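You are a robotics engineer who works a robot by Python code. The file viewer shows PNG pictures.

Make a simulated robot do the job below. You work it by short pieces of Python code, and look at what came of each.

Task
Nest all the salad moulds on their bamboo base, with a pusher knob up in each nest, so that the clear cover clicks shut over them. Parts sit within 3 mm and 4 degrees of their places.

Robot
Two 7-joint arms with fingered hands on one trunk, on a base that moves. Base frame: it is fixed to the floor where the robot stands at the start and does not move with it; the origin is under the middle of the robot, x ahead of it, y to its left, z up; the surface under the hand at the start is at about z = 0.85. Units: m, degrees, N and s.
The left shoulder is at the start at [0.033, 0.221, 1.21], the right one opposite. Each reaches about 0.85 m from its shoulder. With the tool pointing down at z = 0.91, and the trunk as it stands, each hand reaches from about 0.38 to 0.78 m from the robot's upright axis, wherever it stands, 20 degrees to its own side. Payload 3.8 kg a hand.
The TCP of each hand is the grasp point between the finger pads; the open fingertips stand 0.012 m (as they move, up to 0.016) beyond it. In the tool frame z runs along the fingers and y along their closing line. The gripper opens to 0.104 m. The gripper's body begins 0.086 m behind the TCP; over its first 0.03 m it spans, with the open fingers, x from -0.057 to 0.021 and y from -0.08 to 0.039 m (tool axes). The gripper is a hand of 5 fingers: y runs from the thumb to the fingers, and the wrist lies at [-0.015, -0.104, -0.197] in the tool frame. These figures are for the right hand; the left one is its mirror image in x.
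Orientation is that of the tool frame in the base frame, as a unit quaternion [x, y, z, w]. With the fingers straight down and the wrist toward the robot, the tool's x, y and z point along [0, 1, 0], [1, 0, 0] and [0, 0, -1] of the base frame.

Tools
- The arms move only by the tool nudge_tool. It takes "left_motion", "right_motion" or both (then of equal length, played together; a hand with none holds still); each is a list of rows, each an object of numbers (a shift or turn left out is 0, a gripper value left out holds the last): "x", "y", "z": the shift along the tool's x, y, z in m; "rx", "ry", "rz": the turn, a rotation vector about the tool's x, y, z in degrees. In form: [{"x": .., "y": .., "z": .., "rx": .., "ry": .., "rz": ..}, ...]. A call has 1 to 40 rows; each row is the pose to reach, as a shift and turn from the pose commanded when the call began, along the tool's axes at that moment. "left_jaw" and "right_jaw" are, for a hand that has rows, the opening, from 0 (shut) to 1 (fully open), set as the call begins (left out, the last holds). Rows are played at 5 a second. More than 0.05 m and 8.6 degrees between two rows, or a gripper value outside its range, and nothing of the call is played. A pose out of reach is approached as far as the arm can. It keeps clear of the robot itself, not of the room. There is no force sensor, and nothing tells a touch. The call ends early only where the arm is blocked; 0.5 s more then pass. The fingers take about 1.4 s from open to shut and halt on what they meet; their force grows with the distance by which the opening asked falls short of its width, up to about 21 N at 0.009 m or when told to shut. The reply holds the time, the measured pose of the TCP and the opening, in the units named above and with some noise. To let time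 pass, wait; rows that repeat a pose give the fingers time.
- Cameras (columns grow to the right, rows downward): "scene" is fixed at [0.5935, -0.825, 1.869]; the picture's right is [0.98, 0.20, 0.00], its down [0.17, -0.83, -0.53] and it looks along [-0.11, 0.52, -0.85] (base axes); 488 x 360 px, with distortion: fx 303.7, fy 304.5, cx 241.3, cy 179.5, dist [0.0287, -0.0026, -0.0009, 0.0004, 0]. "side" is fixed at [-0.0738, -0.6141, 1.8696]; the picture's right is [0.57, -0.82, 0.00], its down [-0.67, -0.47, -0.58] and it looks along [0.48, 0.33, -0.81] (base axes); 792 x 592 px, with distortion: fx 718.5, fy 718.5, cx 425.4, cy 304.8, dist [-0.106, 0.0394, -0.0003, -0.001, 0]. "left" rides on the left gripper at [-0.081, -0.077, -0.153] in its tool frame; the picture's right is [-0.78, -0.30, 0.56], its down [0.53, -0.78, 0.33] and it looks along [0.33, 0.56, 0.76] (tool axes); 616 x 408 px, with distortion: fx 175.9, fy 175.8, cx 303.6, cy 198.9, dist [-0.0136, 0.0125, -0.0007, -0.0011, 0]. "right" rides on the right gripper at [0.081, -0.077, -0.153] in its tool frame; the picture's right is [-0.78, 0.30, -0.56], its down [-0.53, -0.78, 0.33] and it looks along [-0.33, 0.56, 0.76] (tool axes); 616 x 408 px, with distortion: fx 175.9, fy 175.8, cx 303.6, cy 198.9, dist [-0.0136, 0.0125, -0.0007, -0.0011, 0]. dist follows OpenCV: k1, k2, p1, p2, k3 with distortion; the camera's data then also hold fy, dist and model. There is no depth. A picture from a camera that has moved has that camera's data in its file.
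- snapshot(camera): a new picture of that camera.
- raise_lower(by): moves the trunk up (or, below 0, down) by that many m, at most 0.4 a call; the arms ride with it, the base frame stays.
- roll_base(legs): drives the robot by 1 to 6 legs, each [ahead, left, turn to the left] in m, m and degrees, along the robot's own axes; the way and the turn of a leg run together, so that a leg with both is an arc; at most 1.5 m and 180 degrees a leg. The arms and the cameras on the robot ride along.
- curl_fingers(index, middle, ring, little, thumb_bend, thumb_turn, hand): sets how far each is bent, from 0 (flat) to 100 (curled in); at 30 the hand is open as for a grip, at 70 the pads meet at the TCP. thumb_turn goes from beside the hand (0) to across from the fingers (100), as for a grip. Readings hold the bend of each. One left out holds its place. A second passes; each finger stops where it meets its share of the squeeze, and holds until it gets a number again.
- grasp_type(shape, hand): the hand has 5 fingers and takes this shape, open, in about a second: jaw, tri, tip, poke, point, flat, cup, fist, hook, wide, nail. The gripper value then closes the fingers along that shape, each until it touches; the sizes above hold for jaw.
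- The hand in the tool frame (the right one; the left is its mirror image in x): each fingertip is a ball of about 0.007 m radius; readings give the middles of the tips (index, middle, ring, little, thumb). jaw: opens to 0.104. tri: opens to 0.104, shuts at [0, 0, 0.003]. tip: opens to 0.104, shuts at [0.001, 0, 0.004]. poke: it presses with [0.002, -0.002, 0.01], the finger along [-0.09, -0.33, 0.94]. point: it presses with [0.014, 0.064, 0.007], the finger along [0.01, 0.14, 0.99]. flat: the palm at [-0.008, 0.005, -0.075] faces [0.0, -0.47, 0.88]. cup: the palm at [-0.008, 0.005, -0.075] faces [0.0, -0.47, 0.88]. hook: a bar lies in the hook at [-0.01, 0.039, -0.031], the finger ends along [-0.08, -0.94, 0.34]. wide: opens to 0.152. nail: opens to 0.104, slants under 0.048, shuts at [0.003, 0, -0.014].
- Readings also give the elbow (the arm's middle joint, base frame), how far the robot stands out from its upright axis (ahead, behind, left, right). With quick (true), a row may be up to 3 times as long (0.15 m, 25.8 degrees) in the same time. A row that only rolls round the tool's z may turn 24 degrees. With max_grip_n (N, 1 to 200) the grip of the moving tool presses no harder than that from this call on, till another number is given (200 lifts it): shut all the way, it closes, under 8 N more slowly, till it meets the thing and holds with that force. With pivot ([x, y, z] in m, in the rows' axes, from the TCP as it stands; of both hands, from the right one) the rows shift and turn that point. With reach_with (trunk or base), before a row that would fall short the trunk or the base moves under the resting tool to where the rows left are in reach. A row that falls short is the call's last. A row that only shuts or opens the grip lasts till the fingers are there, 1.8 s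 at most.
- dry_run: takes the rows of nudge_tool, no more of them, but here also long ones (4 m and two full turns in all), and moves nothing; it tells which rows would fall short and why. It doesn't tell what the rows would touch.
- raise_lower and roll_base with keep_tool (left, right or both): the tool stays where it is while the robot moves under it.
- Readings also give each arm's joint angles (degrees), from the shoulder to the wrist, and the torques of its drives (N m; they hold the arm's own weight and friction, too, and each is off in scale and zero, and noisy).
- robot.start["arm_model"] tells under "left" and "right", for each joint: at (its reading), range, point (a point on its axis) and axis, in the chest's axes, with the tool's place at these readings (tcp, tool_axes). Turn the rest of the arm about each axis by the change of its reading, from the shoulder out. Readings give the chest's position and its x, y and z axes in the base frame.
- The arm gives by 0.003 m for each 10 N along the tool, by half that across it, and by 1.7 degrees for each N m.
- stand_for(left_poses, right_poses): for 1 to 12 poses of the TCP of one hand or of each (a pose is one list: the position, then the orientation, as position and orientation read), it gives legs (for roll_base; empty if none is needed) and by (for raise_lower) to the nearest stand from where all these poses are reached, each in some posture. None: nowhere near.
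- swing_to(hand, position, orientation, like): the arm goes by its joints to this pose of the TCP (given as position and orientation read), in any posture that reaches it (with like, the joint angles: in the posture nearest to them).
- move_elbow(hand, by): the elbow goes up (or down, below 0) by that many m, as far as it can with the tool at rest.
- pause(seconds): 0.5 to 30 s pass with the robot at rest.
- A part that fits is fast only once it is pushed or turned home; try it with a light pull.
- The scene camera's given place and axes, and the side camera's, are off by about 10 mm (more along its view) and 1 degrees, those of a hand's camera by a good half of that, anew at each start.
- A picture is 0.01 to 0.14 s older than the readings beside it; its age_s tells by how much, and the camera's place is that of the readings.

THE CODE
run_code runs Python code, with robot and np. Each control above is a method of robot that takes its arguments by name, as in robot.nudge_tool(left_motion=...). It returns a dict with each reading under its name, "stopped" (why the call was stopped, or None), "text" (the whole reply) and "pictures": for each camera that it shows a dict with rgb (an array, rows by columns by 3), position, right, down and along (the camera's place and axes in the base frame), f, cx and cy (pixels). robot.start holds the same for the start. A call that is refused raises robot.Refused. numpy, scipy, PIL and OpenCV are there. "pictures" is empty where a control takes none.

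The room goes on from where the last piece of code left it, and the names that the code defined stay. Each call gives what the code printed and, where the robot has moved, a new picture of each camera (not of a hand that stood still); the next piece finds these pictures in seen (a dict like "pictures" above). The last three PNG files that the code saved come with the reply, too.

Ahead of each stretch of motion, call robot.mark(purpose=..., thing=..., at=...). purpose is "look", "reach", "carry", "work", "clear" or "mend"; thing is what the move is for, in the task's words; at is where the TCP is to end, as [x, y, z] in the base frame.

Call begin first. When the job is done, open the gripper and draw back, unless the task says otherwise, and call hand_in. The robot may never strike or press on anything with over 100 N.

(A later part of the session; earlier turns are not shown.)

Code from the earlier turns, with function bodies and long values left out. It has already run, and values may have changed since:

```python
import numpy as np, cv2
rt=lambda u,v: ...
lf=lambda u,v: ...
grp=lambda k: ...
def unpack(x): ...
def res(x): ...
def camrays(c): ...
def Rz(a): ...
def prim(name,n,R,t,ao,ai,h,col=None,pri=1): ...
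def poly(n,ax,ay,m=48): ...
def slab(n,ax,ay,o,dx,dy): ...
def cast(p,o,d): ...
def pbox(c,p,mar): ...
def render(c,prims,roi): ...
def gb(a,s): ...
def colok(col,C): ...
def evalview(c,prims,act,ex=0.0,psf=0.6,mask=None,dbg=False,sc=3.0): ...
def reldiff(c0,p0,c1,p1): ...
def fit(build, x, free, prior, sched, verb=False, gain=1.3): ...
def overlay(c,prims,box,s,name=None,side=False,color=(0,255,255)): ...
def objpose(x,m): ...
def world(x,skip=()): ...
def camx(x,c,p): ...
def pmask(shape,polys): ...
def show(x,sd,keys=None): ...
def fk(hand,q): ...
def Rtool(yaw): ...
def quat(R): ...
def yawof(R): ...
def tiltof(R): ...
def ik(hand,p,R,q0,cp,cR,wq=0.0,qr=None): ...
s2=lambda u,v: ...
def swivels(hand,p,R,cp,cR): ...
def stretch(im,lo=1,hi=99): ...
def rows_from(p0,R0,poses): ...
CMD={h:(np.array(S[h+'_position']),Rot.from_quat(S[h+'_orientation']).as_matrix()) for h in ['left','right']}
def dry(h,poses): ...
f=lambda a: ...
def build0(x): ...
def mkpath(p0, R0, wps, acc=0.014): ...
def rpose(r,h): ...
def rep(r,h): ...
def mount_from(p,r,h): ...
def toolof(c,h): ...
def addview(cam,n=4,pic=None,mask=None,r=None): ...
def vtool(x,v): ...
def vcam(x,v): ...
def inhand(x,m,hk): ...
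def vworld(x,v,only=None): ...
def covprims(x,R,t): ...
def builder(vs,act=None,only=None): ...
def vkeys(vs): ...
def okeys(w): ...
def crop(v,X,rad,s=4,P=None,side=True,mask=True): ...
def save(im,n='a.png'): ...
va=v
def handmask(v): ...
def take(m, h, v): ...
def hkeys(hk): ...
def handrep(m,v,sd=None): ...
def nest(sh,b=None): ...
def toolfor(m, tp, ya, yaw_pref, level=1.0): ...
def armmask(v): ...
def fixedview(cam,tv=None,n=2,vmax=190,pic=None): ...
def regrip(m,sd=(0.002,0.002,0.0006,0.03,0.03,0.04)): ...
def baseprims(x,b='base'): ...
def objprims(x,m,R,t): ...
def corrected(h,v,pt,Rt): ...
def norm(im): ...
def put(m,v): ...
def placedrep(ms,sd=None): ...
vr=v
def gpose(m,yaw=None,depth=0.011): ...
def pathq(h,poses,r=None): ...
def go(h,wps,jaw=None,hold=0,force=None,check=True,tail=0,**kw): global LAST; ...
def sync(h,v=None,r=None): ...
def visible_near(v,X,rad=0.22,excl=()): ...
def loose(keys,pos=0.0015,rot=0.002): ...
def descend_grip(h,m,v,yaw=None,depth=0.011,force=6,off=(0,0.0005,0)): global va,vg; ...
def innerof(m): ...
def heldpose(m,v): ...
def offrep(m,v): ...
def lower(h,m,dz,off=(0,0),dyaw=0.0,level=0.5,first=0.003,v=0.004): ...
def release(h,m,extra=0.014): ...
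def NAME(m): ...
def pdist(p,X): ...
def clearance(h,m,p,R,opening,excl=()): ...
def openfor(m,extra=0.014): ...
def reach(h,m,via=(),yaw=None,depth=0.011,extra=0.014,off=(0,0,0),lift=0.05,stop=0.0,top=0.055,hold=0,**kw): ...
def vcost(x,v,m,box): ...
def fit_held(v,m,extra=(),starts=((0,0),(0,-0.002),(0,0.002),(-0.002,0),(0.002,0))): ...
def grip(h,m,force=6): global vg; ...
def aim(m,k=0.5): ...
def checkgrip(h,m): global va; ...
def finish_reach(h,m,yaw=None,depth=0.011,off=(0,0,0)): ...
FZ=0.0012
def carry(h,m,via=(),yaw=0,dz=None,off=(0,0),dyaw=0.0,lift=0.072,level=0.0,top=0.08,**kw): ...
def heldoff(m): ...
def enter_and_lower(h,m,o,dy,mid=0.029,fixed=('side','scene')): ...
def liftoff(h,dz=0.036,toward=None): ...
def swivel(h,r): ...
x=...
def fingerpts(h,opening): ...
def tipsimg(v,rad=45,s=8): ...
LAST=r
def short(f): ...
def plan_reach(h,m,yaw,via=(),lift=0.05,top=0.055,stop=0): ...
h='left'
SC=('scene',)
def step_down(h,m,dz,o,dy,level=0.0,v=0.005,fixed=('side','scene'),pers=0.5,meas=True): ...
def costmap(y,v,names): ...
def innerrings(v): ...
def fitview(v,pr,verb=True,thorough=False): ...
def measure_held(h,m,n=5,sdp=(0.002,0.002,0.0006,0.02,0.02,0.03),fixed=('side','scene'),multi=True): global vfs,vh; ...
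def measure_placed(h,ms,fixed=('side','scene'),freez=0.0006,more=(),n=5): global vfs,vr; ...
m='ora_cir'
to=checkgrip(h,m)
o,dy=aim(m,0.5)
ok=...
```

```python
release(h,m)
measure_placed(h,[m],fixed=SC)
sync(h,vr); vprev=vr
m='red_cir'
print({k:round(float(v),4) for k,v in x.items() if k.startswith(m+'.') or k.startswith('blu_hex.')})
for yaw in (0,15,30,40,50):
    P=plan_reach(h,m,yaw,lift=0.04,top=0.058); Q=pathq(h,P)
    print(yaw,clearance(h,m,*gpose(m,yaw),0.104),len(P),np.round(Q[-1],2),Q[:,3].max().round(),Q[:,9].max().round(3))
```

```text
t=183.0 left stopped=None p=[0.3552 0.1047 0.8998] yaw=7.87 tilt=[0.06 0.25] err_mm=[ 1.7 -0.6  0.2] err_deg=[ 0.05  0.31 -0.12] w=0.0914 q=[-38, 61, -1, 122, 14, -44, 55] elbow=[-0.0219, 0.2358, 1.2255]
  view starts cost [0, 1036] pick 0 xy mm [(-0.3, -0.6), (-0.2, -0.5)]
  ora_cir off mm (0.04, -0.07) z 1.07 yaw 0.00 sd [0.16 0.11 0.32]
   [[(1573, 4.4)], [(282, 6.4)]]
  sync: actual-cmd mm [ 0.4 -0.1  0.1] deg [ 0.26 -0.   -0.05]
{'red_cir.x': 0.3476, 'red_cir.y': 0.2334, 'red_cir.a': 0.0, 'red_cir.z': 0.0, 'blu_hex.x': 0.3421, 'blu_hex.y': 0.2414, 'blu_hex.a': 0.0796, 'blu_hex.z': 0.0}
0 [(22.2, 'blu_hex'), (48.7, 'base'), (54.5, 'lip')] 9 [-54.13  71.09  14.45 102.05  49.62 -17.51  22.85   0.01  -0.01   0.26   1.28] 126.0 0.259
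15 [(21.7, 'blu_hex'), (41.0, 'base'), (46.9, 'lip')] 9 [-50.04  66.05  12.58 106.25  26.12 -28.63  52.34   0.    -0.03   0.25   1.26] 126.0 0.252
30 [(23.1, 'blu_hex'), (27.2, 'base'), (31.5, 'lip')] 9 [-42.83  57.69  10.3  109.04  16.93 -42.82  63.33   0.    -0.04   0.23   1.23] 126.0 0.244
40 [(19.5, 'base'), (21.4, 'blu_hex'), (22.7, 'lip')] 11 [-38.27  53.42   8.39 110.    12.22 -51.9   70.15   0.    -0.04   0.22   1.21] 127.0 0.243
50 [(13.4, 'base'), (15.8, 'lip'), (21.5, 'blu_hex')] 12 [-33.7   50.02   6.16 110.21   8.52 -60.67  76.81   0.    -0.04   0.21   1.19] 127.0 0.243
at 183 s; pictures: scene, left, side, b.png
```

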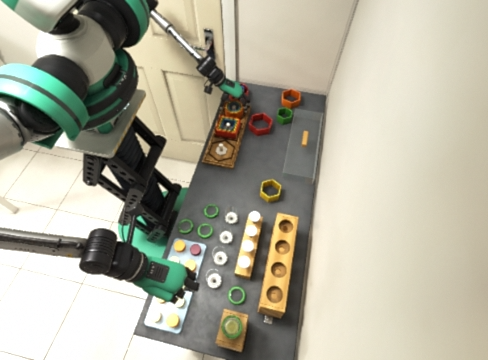

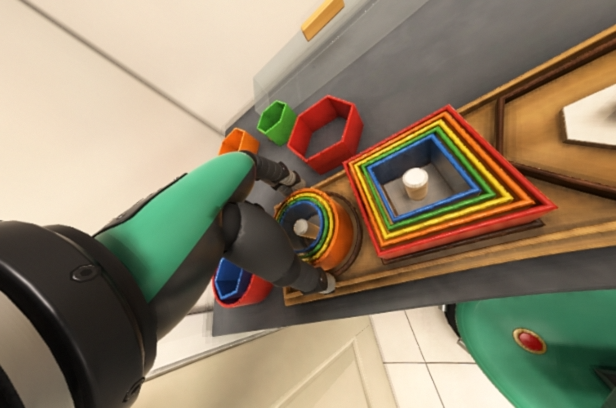

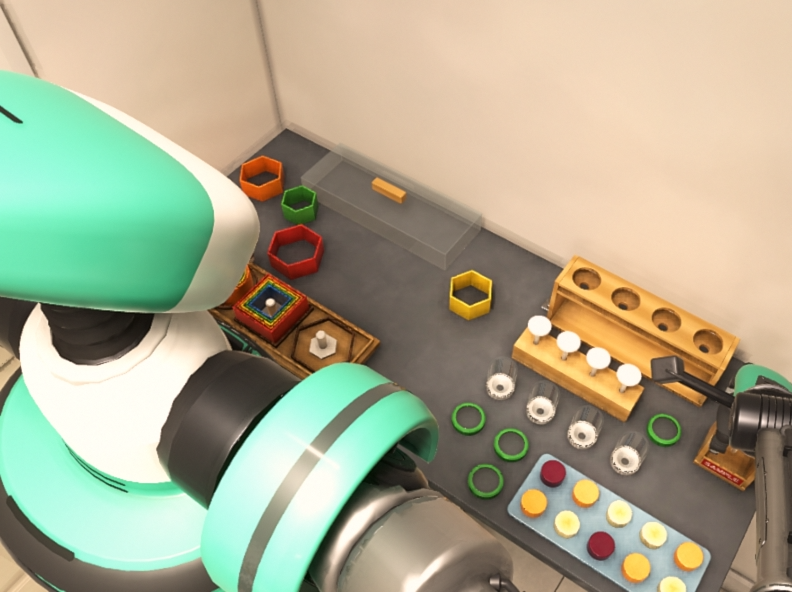

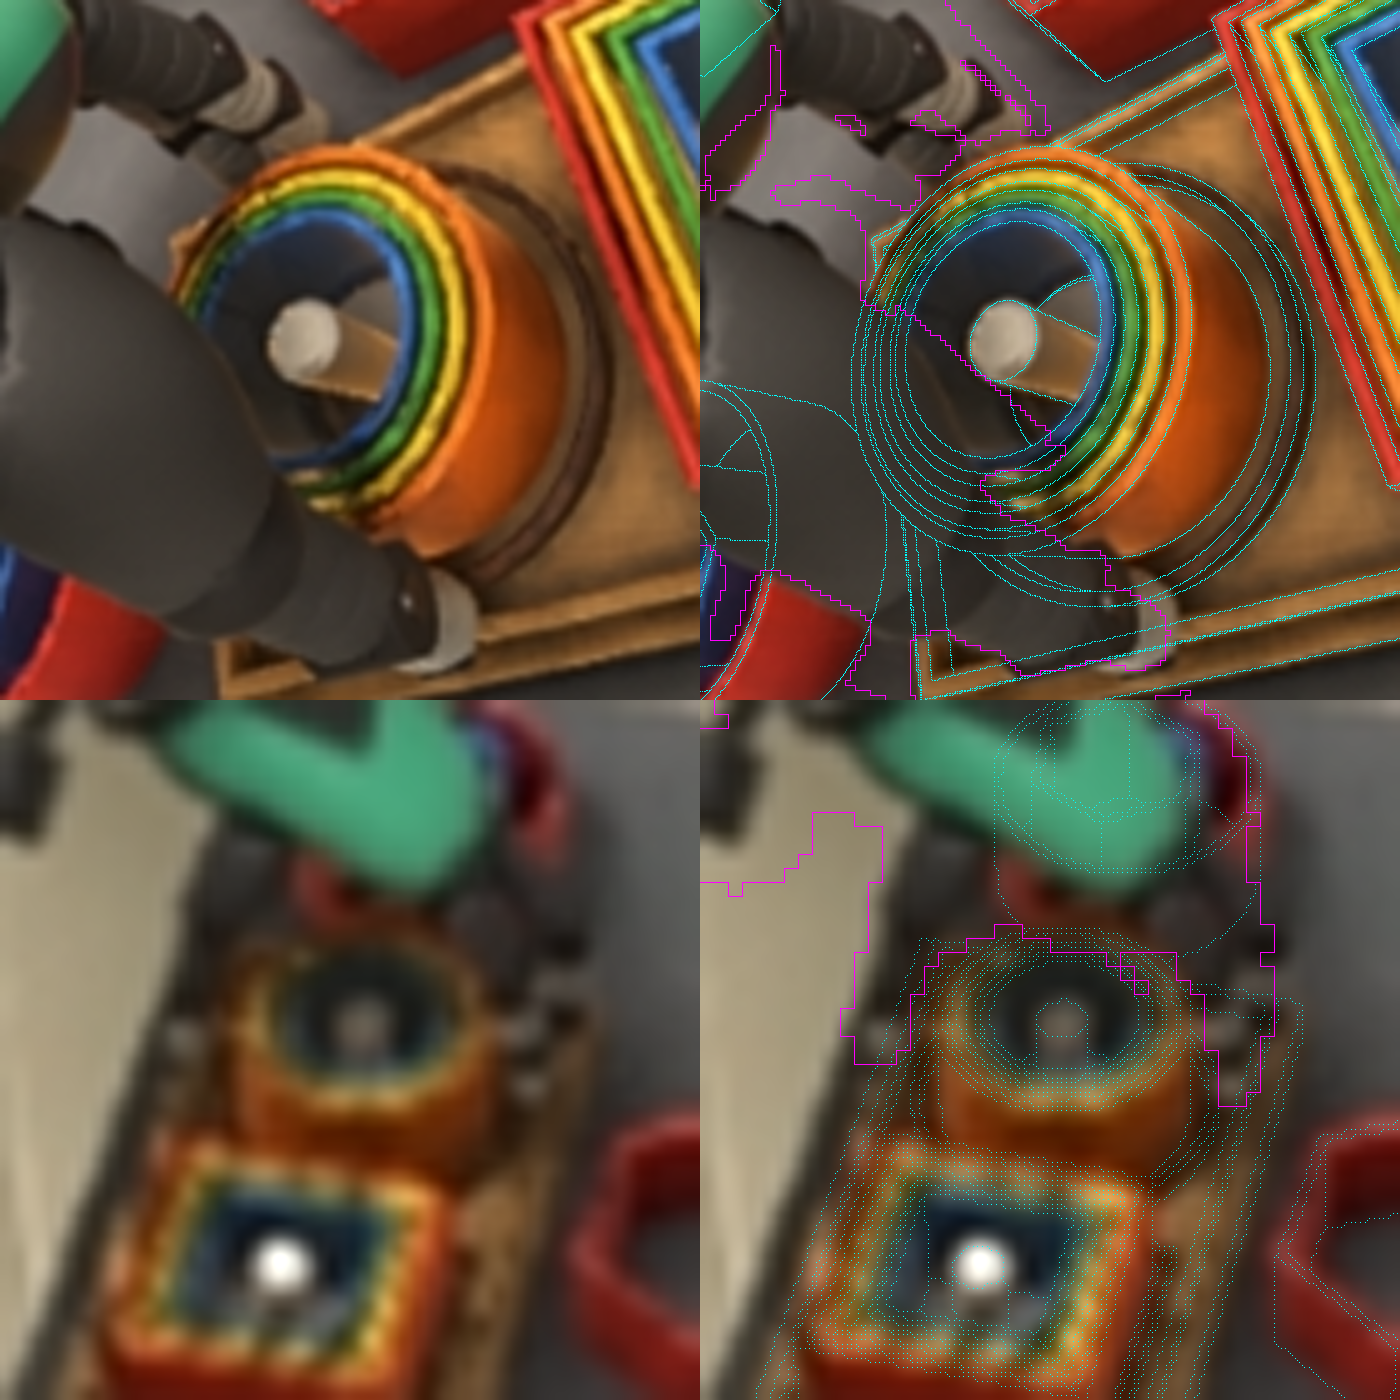

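```python
r=reach(h,m,[],yaw=38,extra=0.016,off=(0,-0.001,0),lift=0.04,top=0.058)
print(swivel(h,LAST))
to=checkgrip(h,m)
if abs(to[0])<0.004 and abs(to[1]-0.002)<0.0045:
    grip(h,m,6)
```

```text
clearance [(20.4, 'base'), (20.6, 'blu_hex'), (23.8, 'lip')]
t=185.4 left stopped=None p=[0.3479 0.2313 0.8803] yaw=38.15 tilt=[-0.26  0.51] err_mm=[ 1.1 -1.5 -1.4] err_deg=[-0.26  0.51  0.15] w=0.0962 q=[-38, 54, 8, 110, 14, -51, 68] elbow=[-0.0413, 0.2218, 1.2033]
(80.0, 0.236)
  sync: actual-cmd mm [ 1.8 -0.9 -1.4] deg [-0.08  0.47  0.24]
  view shift [ 0.44  0.52  0.67  0.09  0.07 -0.02] obj shift [-0.05  0.04] (1733, 4.4)
  in tool mm [ 2.   0.3 29.8]
t=188.9 left stopped=None p=[0.348  0.2312 0.8806] yaw=38.15 tilt=[-0.16  0.46] err_mm=[ 1.  -1.5 -1. ] err_deg=[-0.14  0.43  0.16] w=0.0877 q=[-38, 54, 9, 110, 13, -51, 68] elbow=[-0.0413, 0.2218, 1.2033]
   [[-0.0078, 0.0531, 0.0031], [0.0081, 0.049, 0.0041], [0.0248, -0.0063, -0.0551], [0.0348, -0.0081, -0.0624], [0.0001, -0.0514, 0.0026]]
  starts: cost [0, 7, 3, 1, 1183, 191, 12, 17, 951] pick 0 spread mm [0.1 0.1]
red_cir in hand mm [ 1.51  1.77 29.7 ] rot [ 0.42 -0.21 -0.  ] | world [0.349  0.234  0.8505] yaw -0.00 lean(x,y) [0.2  0.44]
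at 189 s; pictures: scene, left, side, a.png
```

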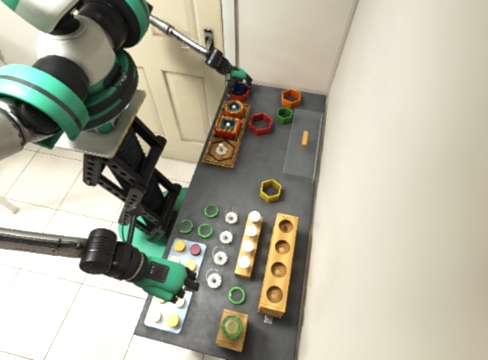

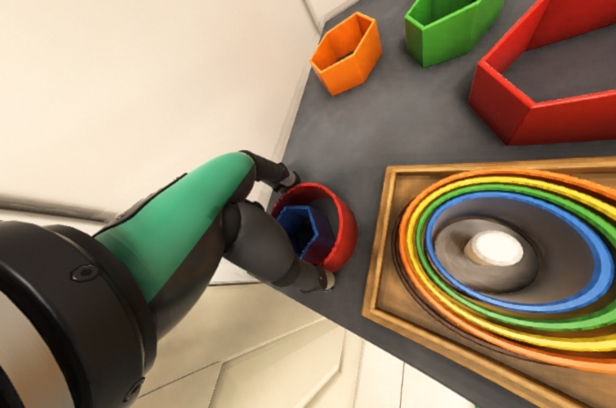

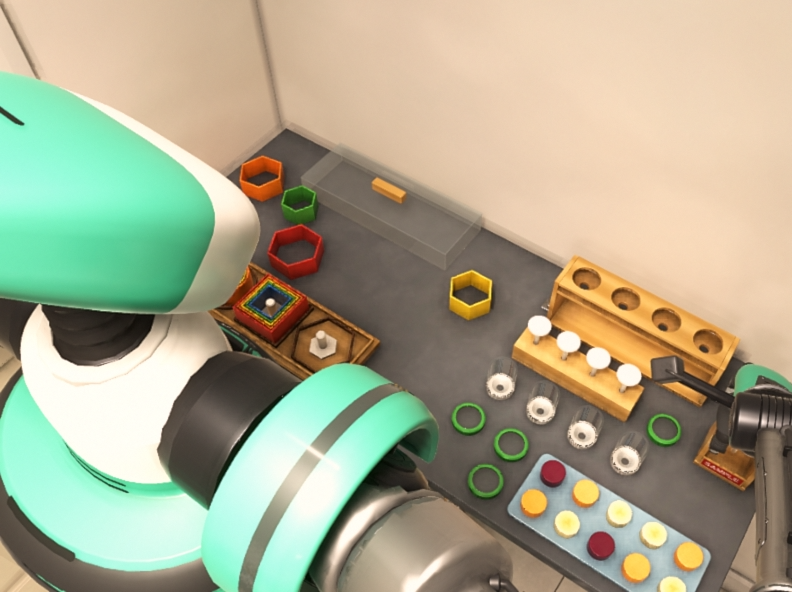

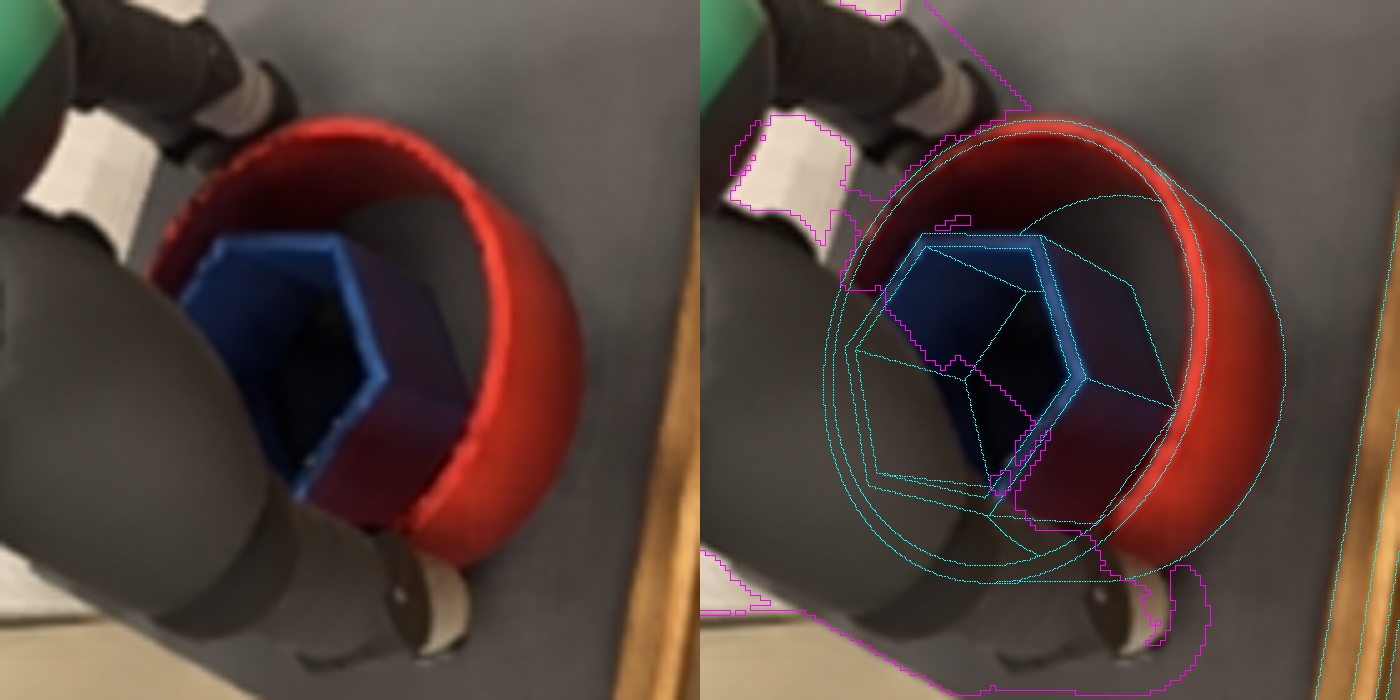

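```python
def carry2(h,m,first,yaw=0,dz=None,off=(0,0),dyaw=0.0,top=0.07,via=()):
    N,na=nest(m.split('_')[1])
    if dz is None: dz=0.012 if m.startswith('blu') else x['h']+0.006
    pt,Rt=toolfor(m,N+[off[0],off[1],FZ+dz],na+np.radians(dyaw),yaw,level=0.0)
    print('  to',pt.round(4),round(yawof(Rt),2))
    robot.mark(purpose='carry',thing=NAME(m),at=(pt-[0,0,dz]).tolist())
    return go(h,list(first)+list(via)+[(pt+[0,0,top-dz],Rt,0.045,0.008),(pt+[0,0,0.012],Rt,0.012,0.002),(pt,Rt,0.006,0)])
o,dy=aim(m,0.5); print(o)
p,R=CMD[h]
first=[(p+[-0.003,0.003,0.010],R,0.011,0.003),(p+[-0.004,0.004,0.08],R,0.022,0.018)]
r=carry2(h,m,first,yaw=12,off=o,top=0.07)
print(swivel(h,LAST))
measure_held(h,m,fixed=SC)
```

```text
(np.float64(2.059855474789707e-05), np.float64(-3.6286853314970724e-05))
  to [0.354  0.1061 0.9418] 12.0
t=191.8 left stopped=None p=[0.3547 0.1063 0.941 ] yaw=12.34 tilt=[0.05 0.25] err_mm=[ 0.7  0.2 -0.8] err_deg=[0.06 0.25 0.34] w=0.0856 q=[-42, 61, 8, 128, 17, -52, 57] elbow=[-0.0282, 0.2384, 1.2374]
(79.6, 0.264)
  view starts cost [202, 0] pick 1 xy mm [(-1.0, 0.6), (-1.0, 0.6)]
  starts: cost [15, 20, 13, 20, 11, 217, 0, 41, 7] pick 6 spread mm [0.1 0.1]
red_cir in hand mm [ 1.    2.88 29.51] rot [ 0.46 -0.89 -0.  ] | world [0.3566 0.1081 0.912 ] yaw -25.82 lean(x,y) [-0.41  0.74] sd [0.3  0.33 0.41 0.28 0.41 0.01]
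  bottom off nest mm [ 1.3   0.18 44.76] yaw -25.00 lean [-0.41  0.74]
  sync: actual-cmd mm [ 0.   0.3 -0.2] deg [ 0.33 -0.16  0.39]
at 192 s; pictures: scene, left, side, a.png
```

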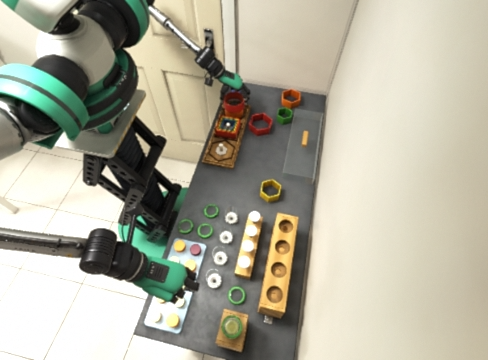

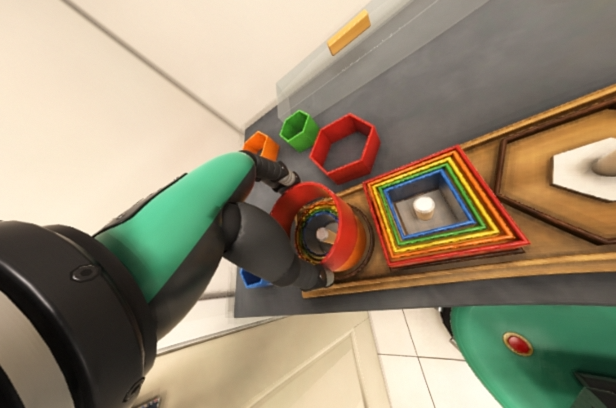

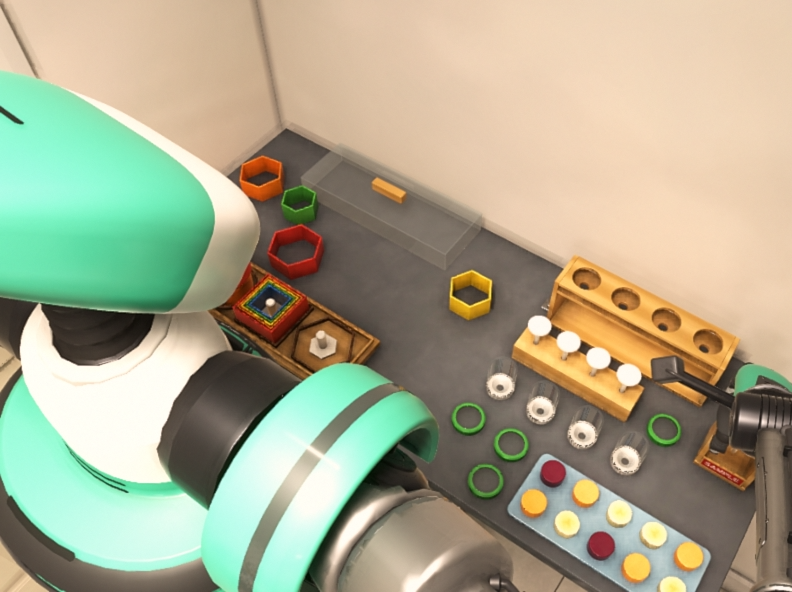

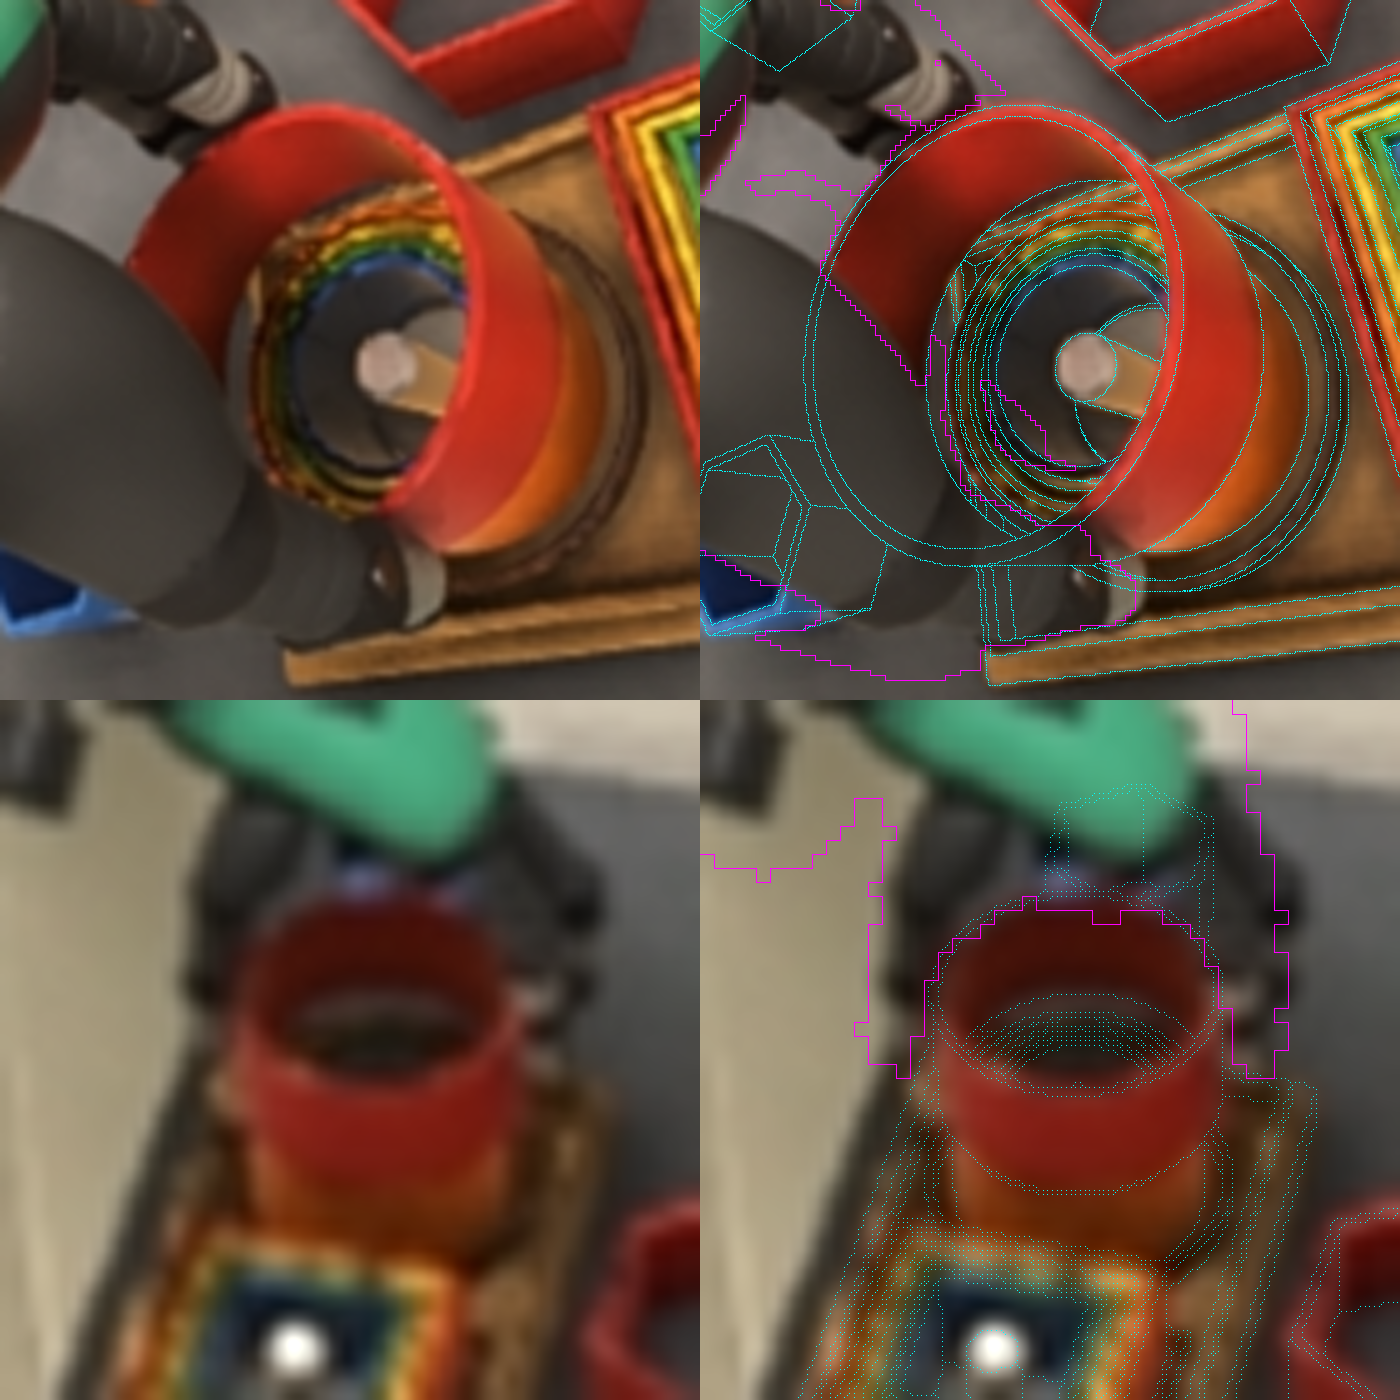

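```python
ok=step_down(h,m,0.020,(-0.0002,0.0001),0,fixed=SC,pers=0.7,v=0.006)
d=heldoff(m)
if ok and np.hypot(d[0],d[1])<0.0015: ok=step_down(h,m,0.0,(0,0),0,v=0.004,fixed=SC,pers=0.7)
```

```text
residual [ 0.02  0.3  -0.21] usual [-0.15  0.33  0.09]
  move mm [ -1.44  -0.09 -24.76] deg [ 0.  0. -0.]
t=193.1 left stopped=None p=[0.354  0.1063 0.9157] yaw=12.34 tilt=[-0.11  0.23] err_mm=[ 1.5  0.4 -1.3] err_deg=[-0.13  0.25  0.32] w=0.086 q=[-39, 59, 2, 125, 14, -50, 57] elbow=[-0.0312, 0.2295, 1.2202]
  view starts cost [427, 0] pick 1 xy mm [(0.7, 0.4), (0.8, 0.5)]
red_cir in hand mm [ 1.28  2.87 30.01] rot [ 0.48 -0.88 -0.  ] | world [0.3554 0.1082 0.8865] yaw -25.81 lean(x,y) [-0.35  0.86] sd [0.35 0.34 0.47 0.3  0.47 0.01]
  bottom off nest mm [ 0.04  0.22 19.17] yaw -24.99 lean [-0.35  0.86]
  sync: actual-cmd mm [ 0.3  0.2 -0.5] deg [ 0.19 -0.1   0.37]
free [ 0.04  0.22 19.17]
  residual [ 0.27  0.23 -0.51] usual [-0.17  0.33  0.09]
  move mm [  0.09  -0.25 -19.17] deg [-0. -0. -0.]
t=194.7 left stopped=None p=[0.3514 0.1055 0.8988] yaw=12.34 tilt=[-0.11  0.23] err_mm=[-1.2 -0.2  1. ] err_deg=[-0.14  0.26  0.29] w=0.086 q=[-37, 57, -1, 122, 12, -48, 56] elbow=[-0.0331, 0.2268, 1.2128]
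  view starts cost [1418, 0] pick 1 xy mm [(0.6, 0.7), (0.6, 0.6)]
red_cir in hand mm [ 1.23  3.06 29.7 ] rot [ 0.19 -0.64 -0.  ] | world [0.355  0.1071 0.8681] yaw -25.86 lean(x,y) [-0.54  0.63] sd [0.35 0.58 0.74 0.4  0.47 0.01]
  bottom off nest mm [-0.37 -0.84  0.77] yaw -25.04 lean [-0.54  0.63]
  sync: actual-cmd mm [-0.4 -0.5 -0.1] deg [ 0.12 -0.06  0.3 ]
free [-0.37 -0.84  0.77]
at 195 s; pictures: scene, left, side, a.png
```

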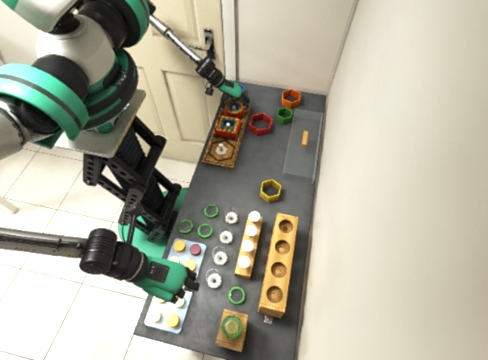

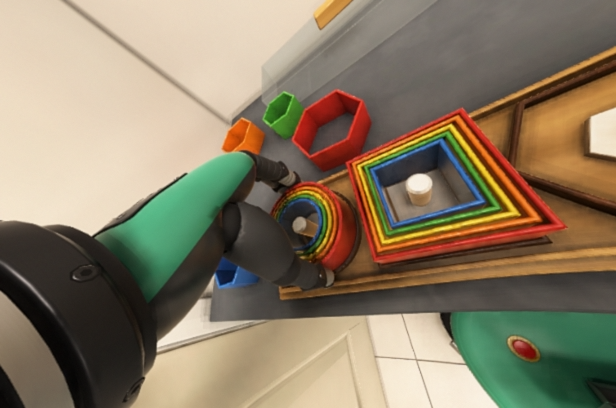

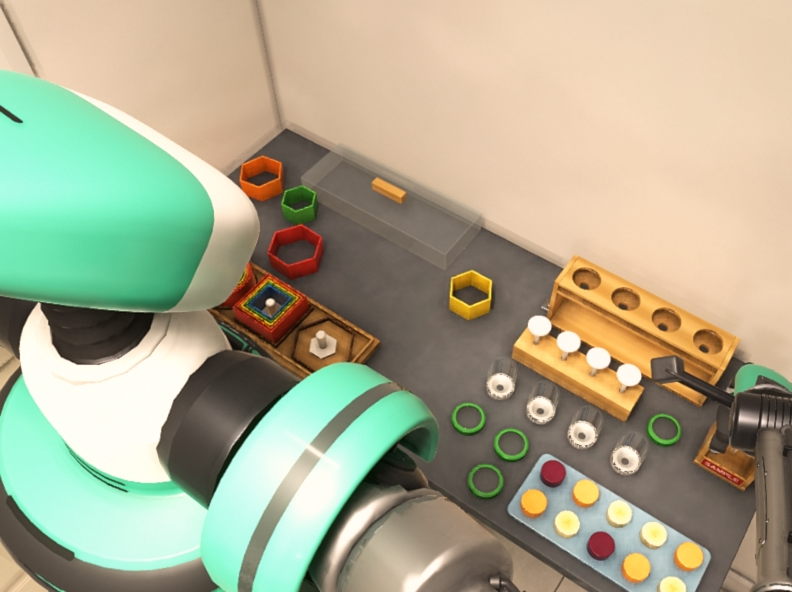

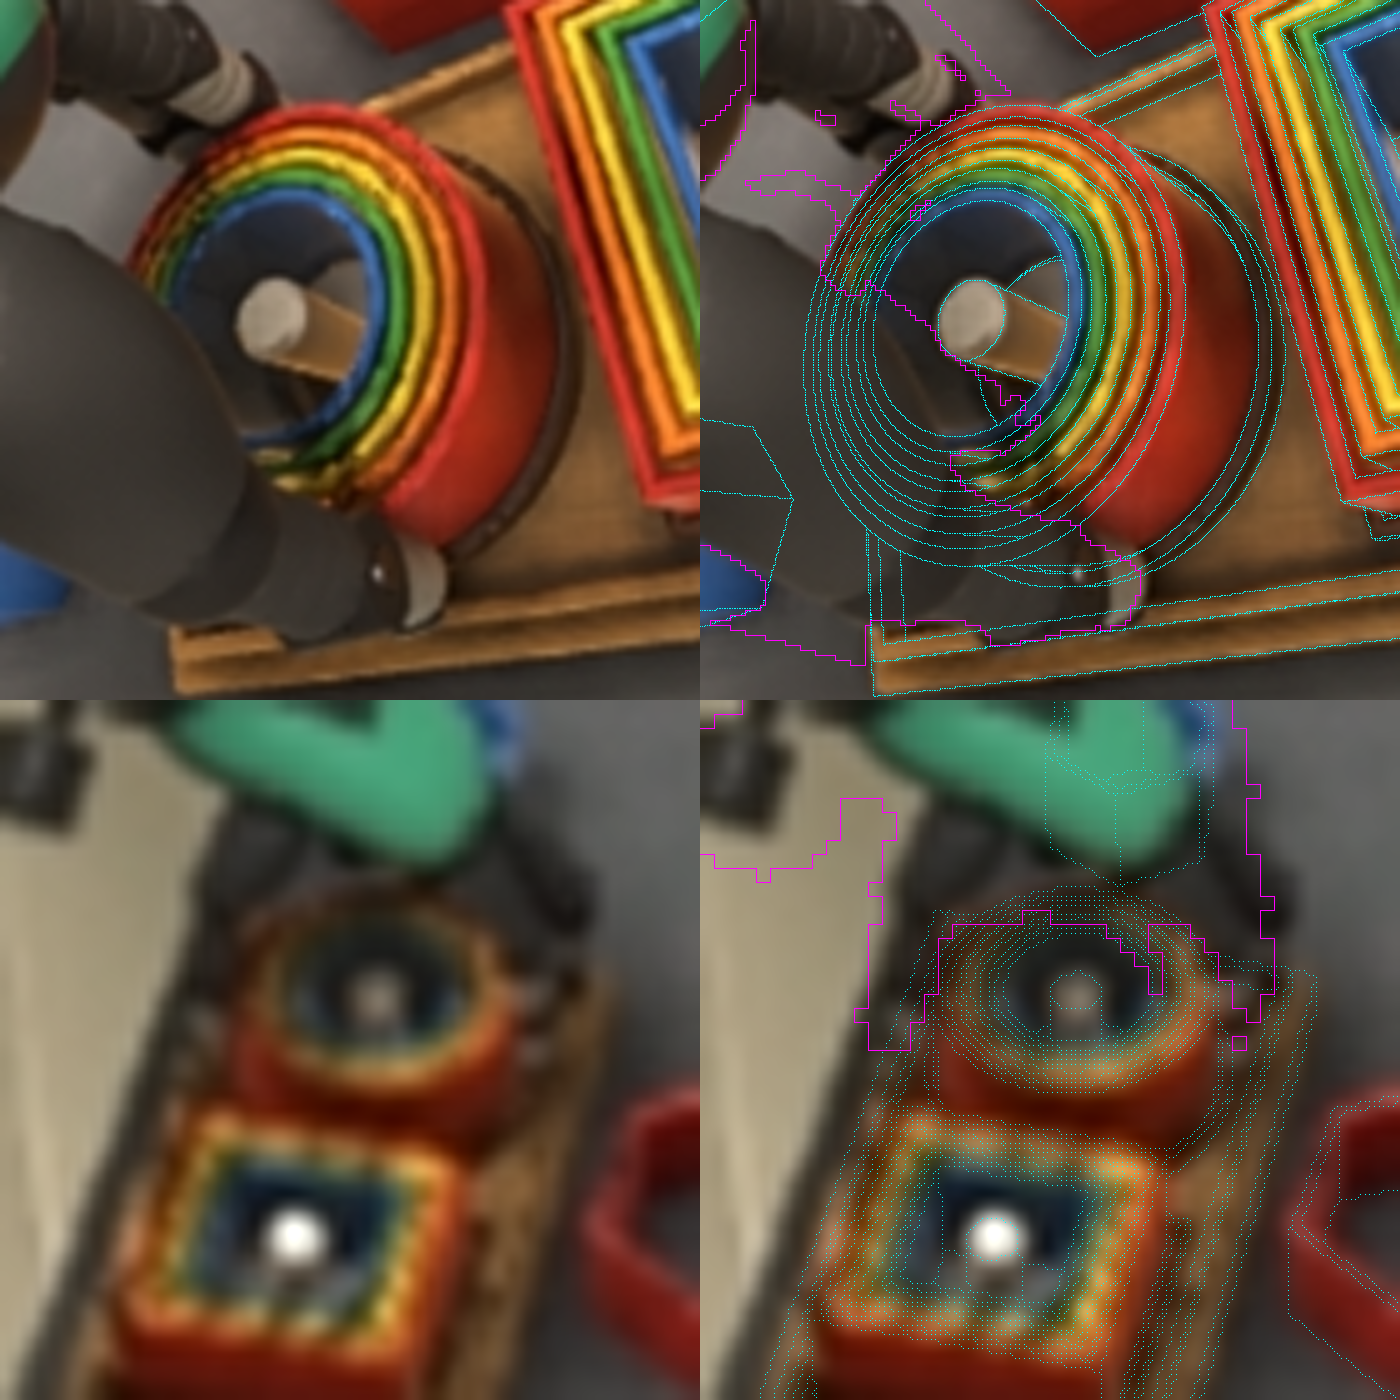

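```python
release(h,m)
measure_placed(h,[m],fixed=SC)
sync(h,vr); vprev=vr
print(LAST['left_fingertips'])
m='blu_hex'
for yaw in (4.6,64.6):
    P=plan_reach(h,m,yaw,lift=0.04,top=0.058); Q=pathq(h,P)
    print(yaw,clearance(h,m,*gpose(m,yaw),openfor(m,0.018)),len(P),np.round(Q[-1],2),Q[:,3].max().round(),Q[:,9].max().round(3))
```

```text
t=199.8 left stopped=None p=[0.3514 0.1057 0.8986] yaw=12.34 tilt=[0.05 0.25] err_mm=[-1.2  0.1  0.8] err_deg=[0.01 0.28 0.27] w=0.0963 q=[-37, 57, -1, 122, 12, -48, 56] elbow=[-0.0331, 0.2268, 1.2128]
  view starts cost [406, 0] pick 1 xy mm [(0.5, 0.7), (0.5, 0.6)]
  red_cir off mm (-0.87, -0.48) z 1.44 yaw 0.00 sd [0.24 0.15 0.47]
   [[(1250, 4.4)], [(58, 4.4)]]
  sync: actual-cmd mm [-0.4 -0.4 -0.2] deg [ 0.13 -0.03  0.28]
[[-0.0082, 0.057, 0.0037], [0.0089, 0.058, 0.0035], [0.0256, -0.0073, -0.0566], [0.0363, -0.0083, -0.062], [0.0003, -0.0572, 0.0014]]
4.6 [(59.5, 'base'), (65.5, 'lip'), (75.8, 'rib_cir')] 9 [-55.2   67.54  17.1  103.25  43.98 -20.33  28.58   0.    -0.03   0.25   1.27] 127.0 0.254
64.6 [(26.7, 'base'), (29.1, 'lip'), (40.0, 'red_cir')] 13 [-28.82  43.91   6.06 109.54   4.28 -71.91  83.47   0.    -0.03   0.19   1.16] 128.0 0.234
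at 200 s; pictures: scene, left, side, b.png
```

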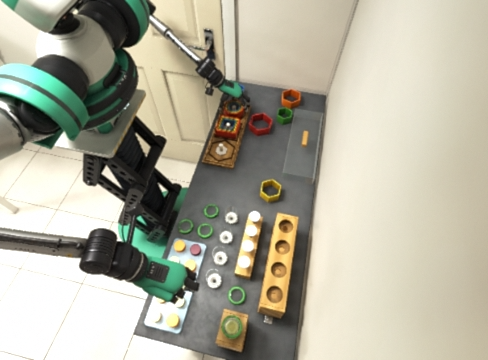

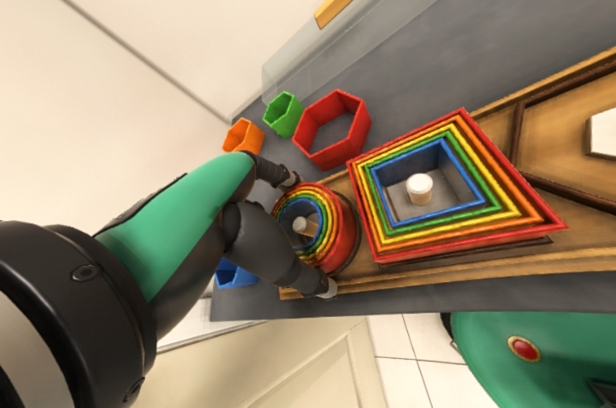

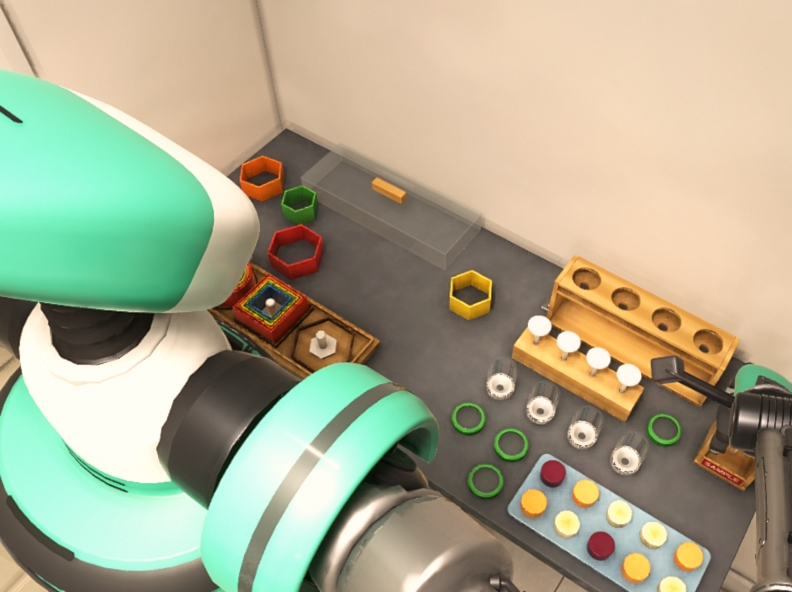

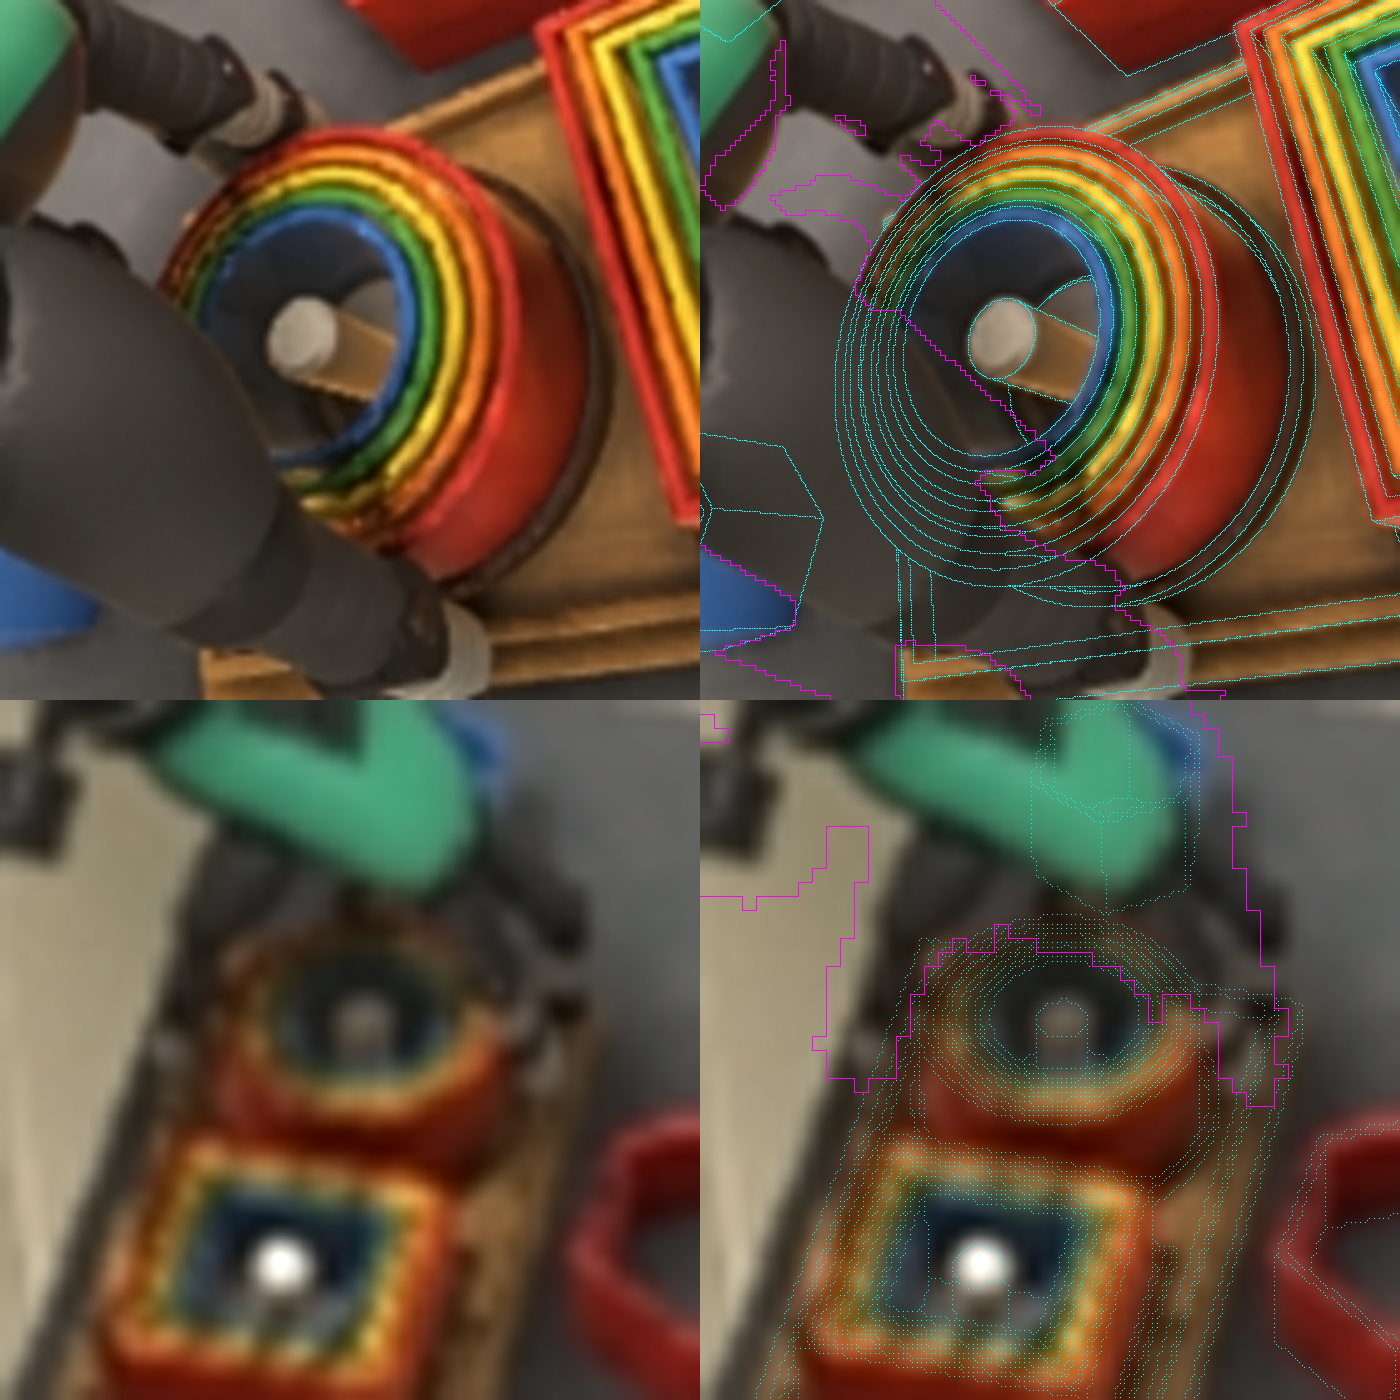

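```python
liftoff(h,0.036)
r=reach(h,m,[],yaw=64.6,extra=0.018,off=(0,-0.001,0),lift=0,top=0.056)
print(swivel(h,LAST))
to=checkgrip(h,m)
p,Rt=vtool(x,va)
save(crop(va,p+Rt@[0,0,0.02]+[0,-0.05,0],170,2.0) if False else crop(va,p+Rt@[0,0,0.02],70,5))
```

```text
t=200.8 left stopped=None p=[0.353  0.1062 0.9329] yaw=12.34 tilt=[0.05 0.25] err_mm=[ 0.4  0.4 -0.9] err_deg=[-0.01  0.31  0.23] w=0.0963 q=[-42, 60, 6, 128, 16, -51, 56] elbow=[-0.0344, 0.2352, 1.2315]
clearance [(25.9, 'base'), (28.3, 'lip'), (39.3, 'red_cir')]
t=203.8 left stopped=None p=[0.3422 0.2397 0.8825] yaw=64.46 tilt=[-0.23  0.52] err_mm=[ 0.5 -0.7  0.8] err_deg=[-0.23  0.52 -0.14] w=0.0695 q=[-28, 44, 6, 110, 5, -72, 83] elbow=[-0.0305, 0.1865, 1.1599]
(63.9, 0.235)
  sync: actual-cmd mm [ 1.4 -0.3  0.1] deg [-0.17  0.5  -0.15]
  view shift [ 1.33 -0.15 -0.4   0.07 -0.01 -0.05] obj shift [ 0.21  0.09 -0.82] (1305, 3.2)
  in tool mm [ 1.2  1.1 31.3]
at 204 s; pictures: scene, left, side, a.png
```

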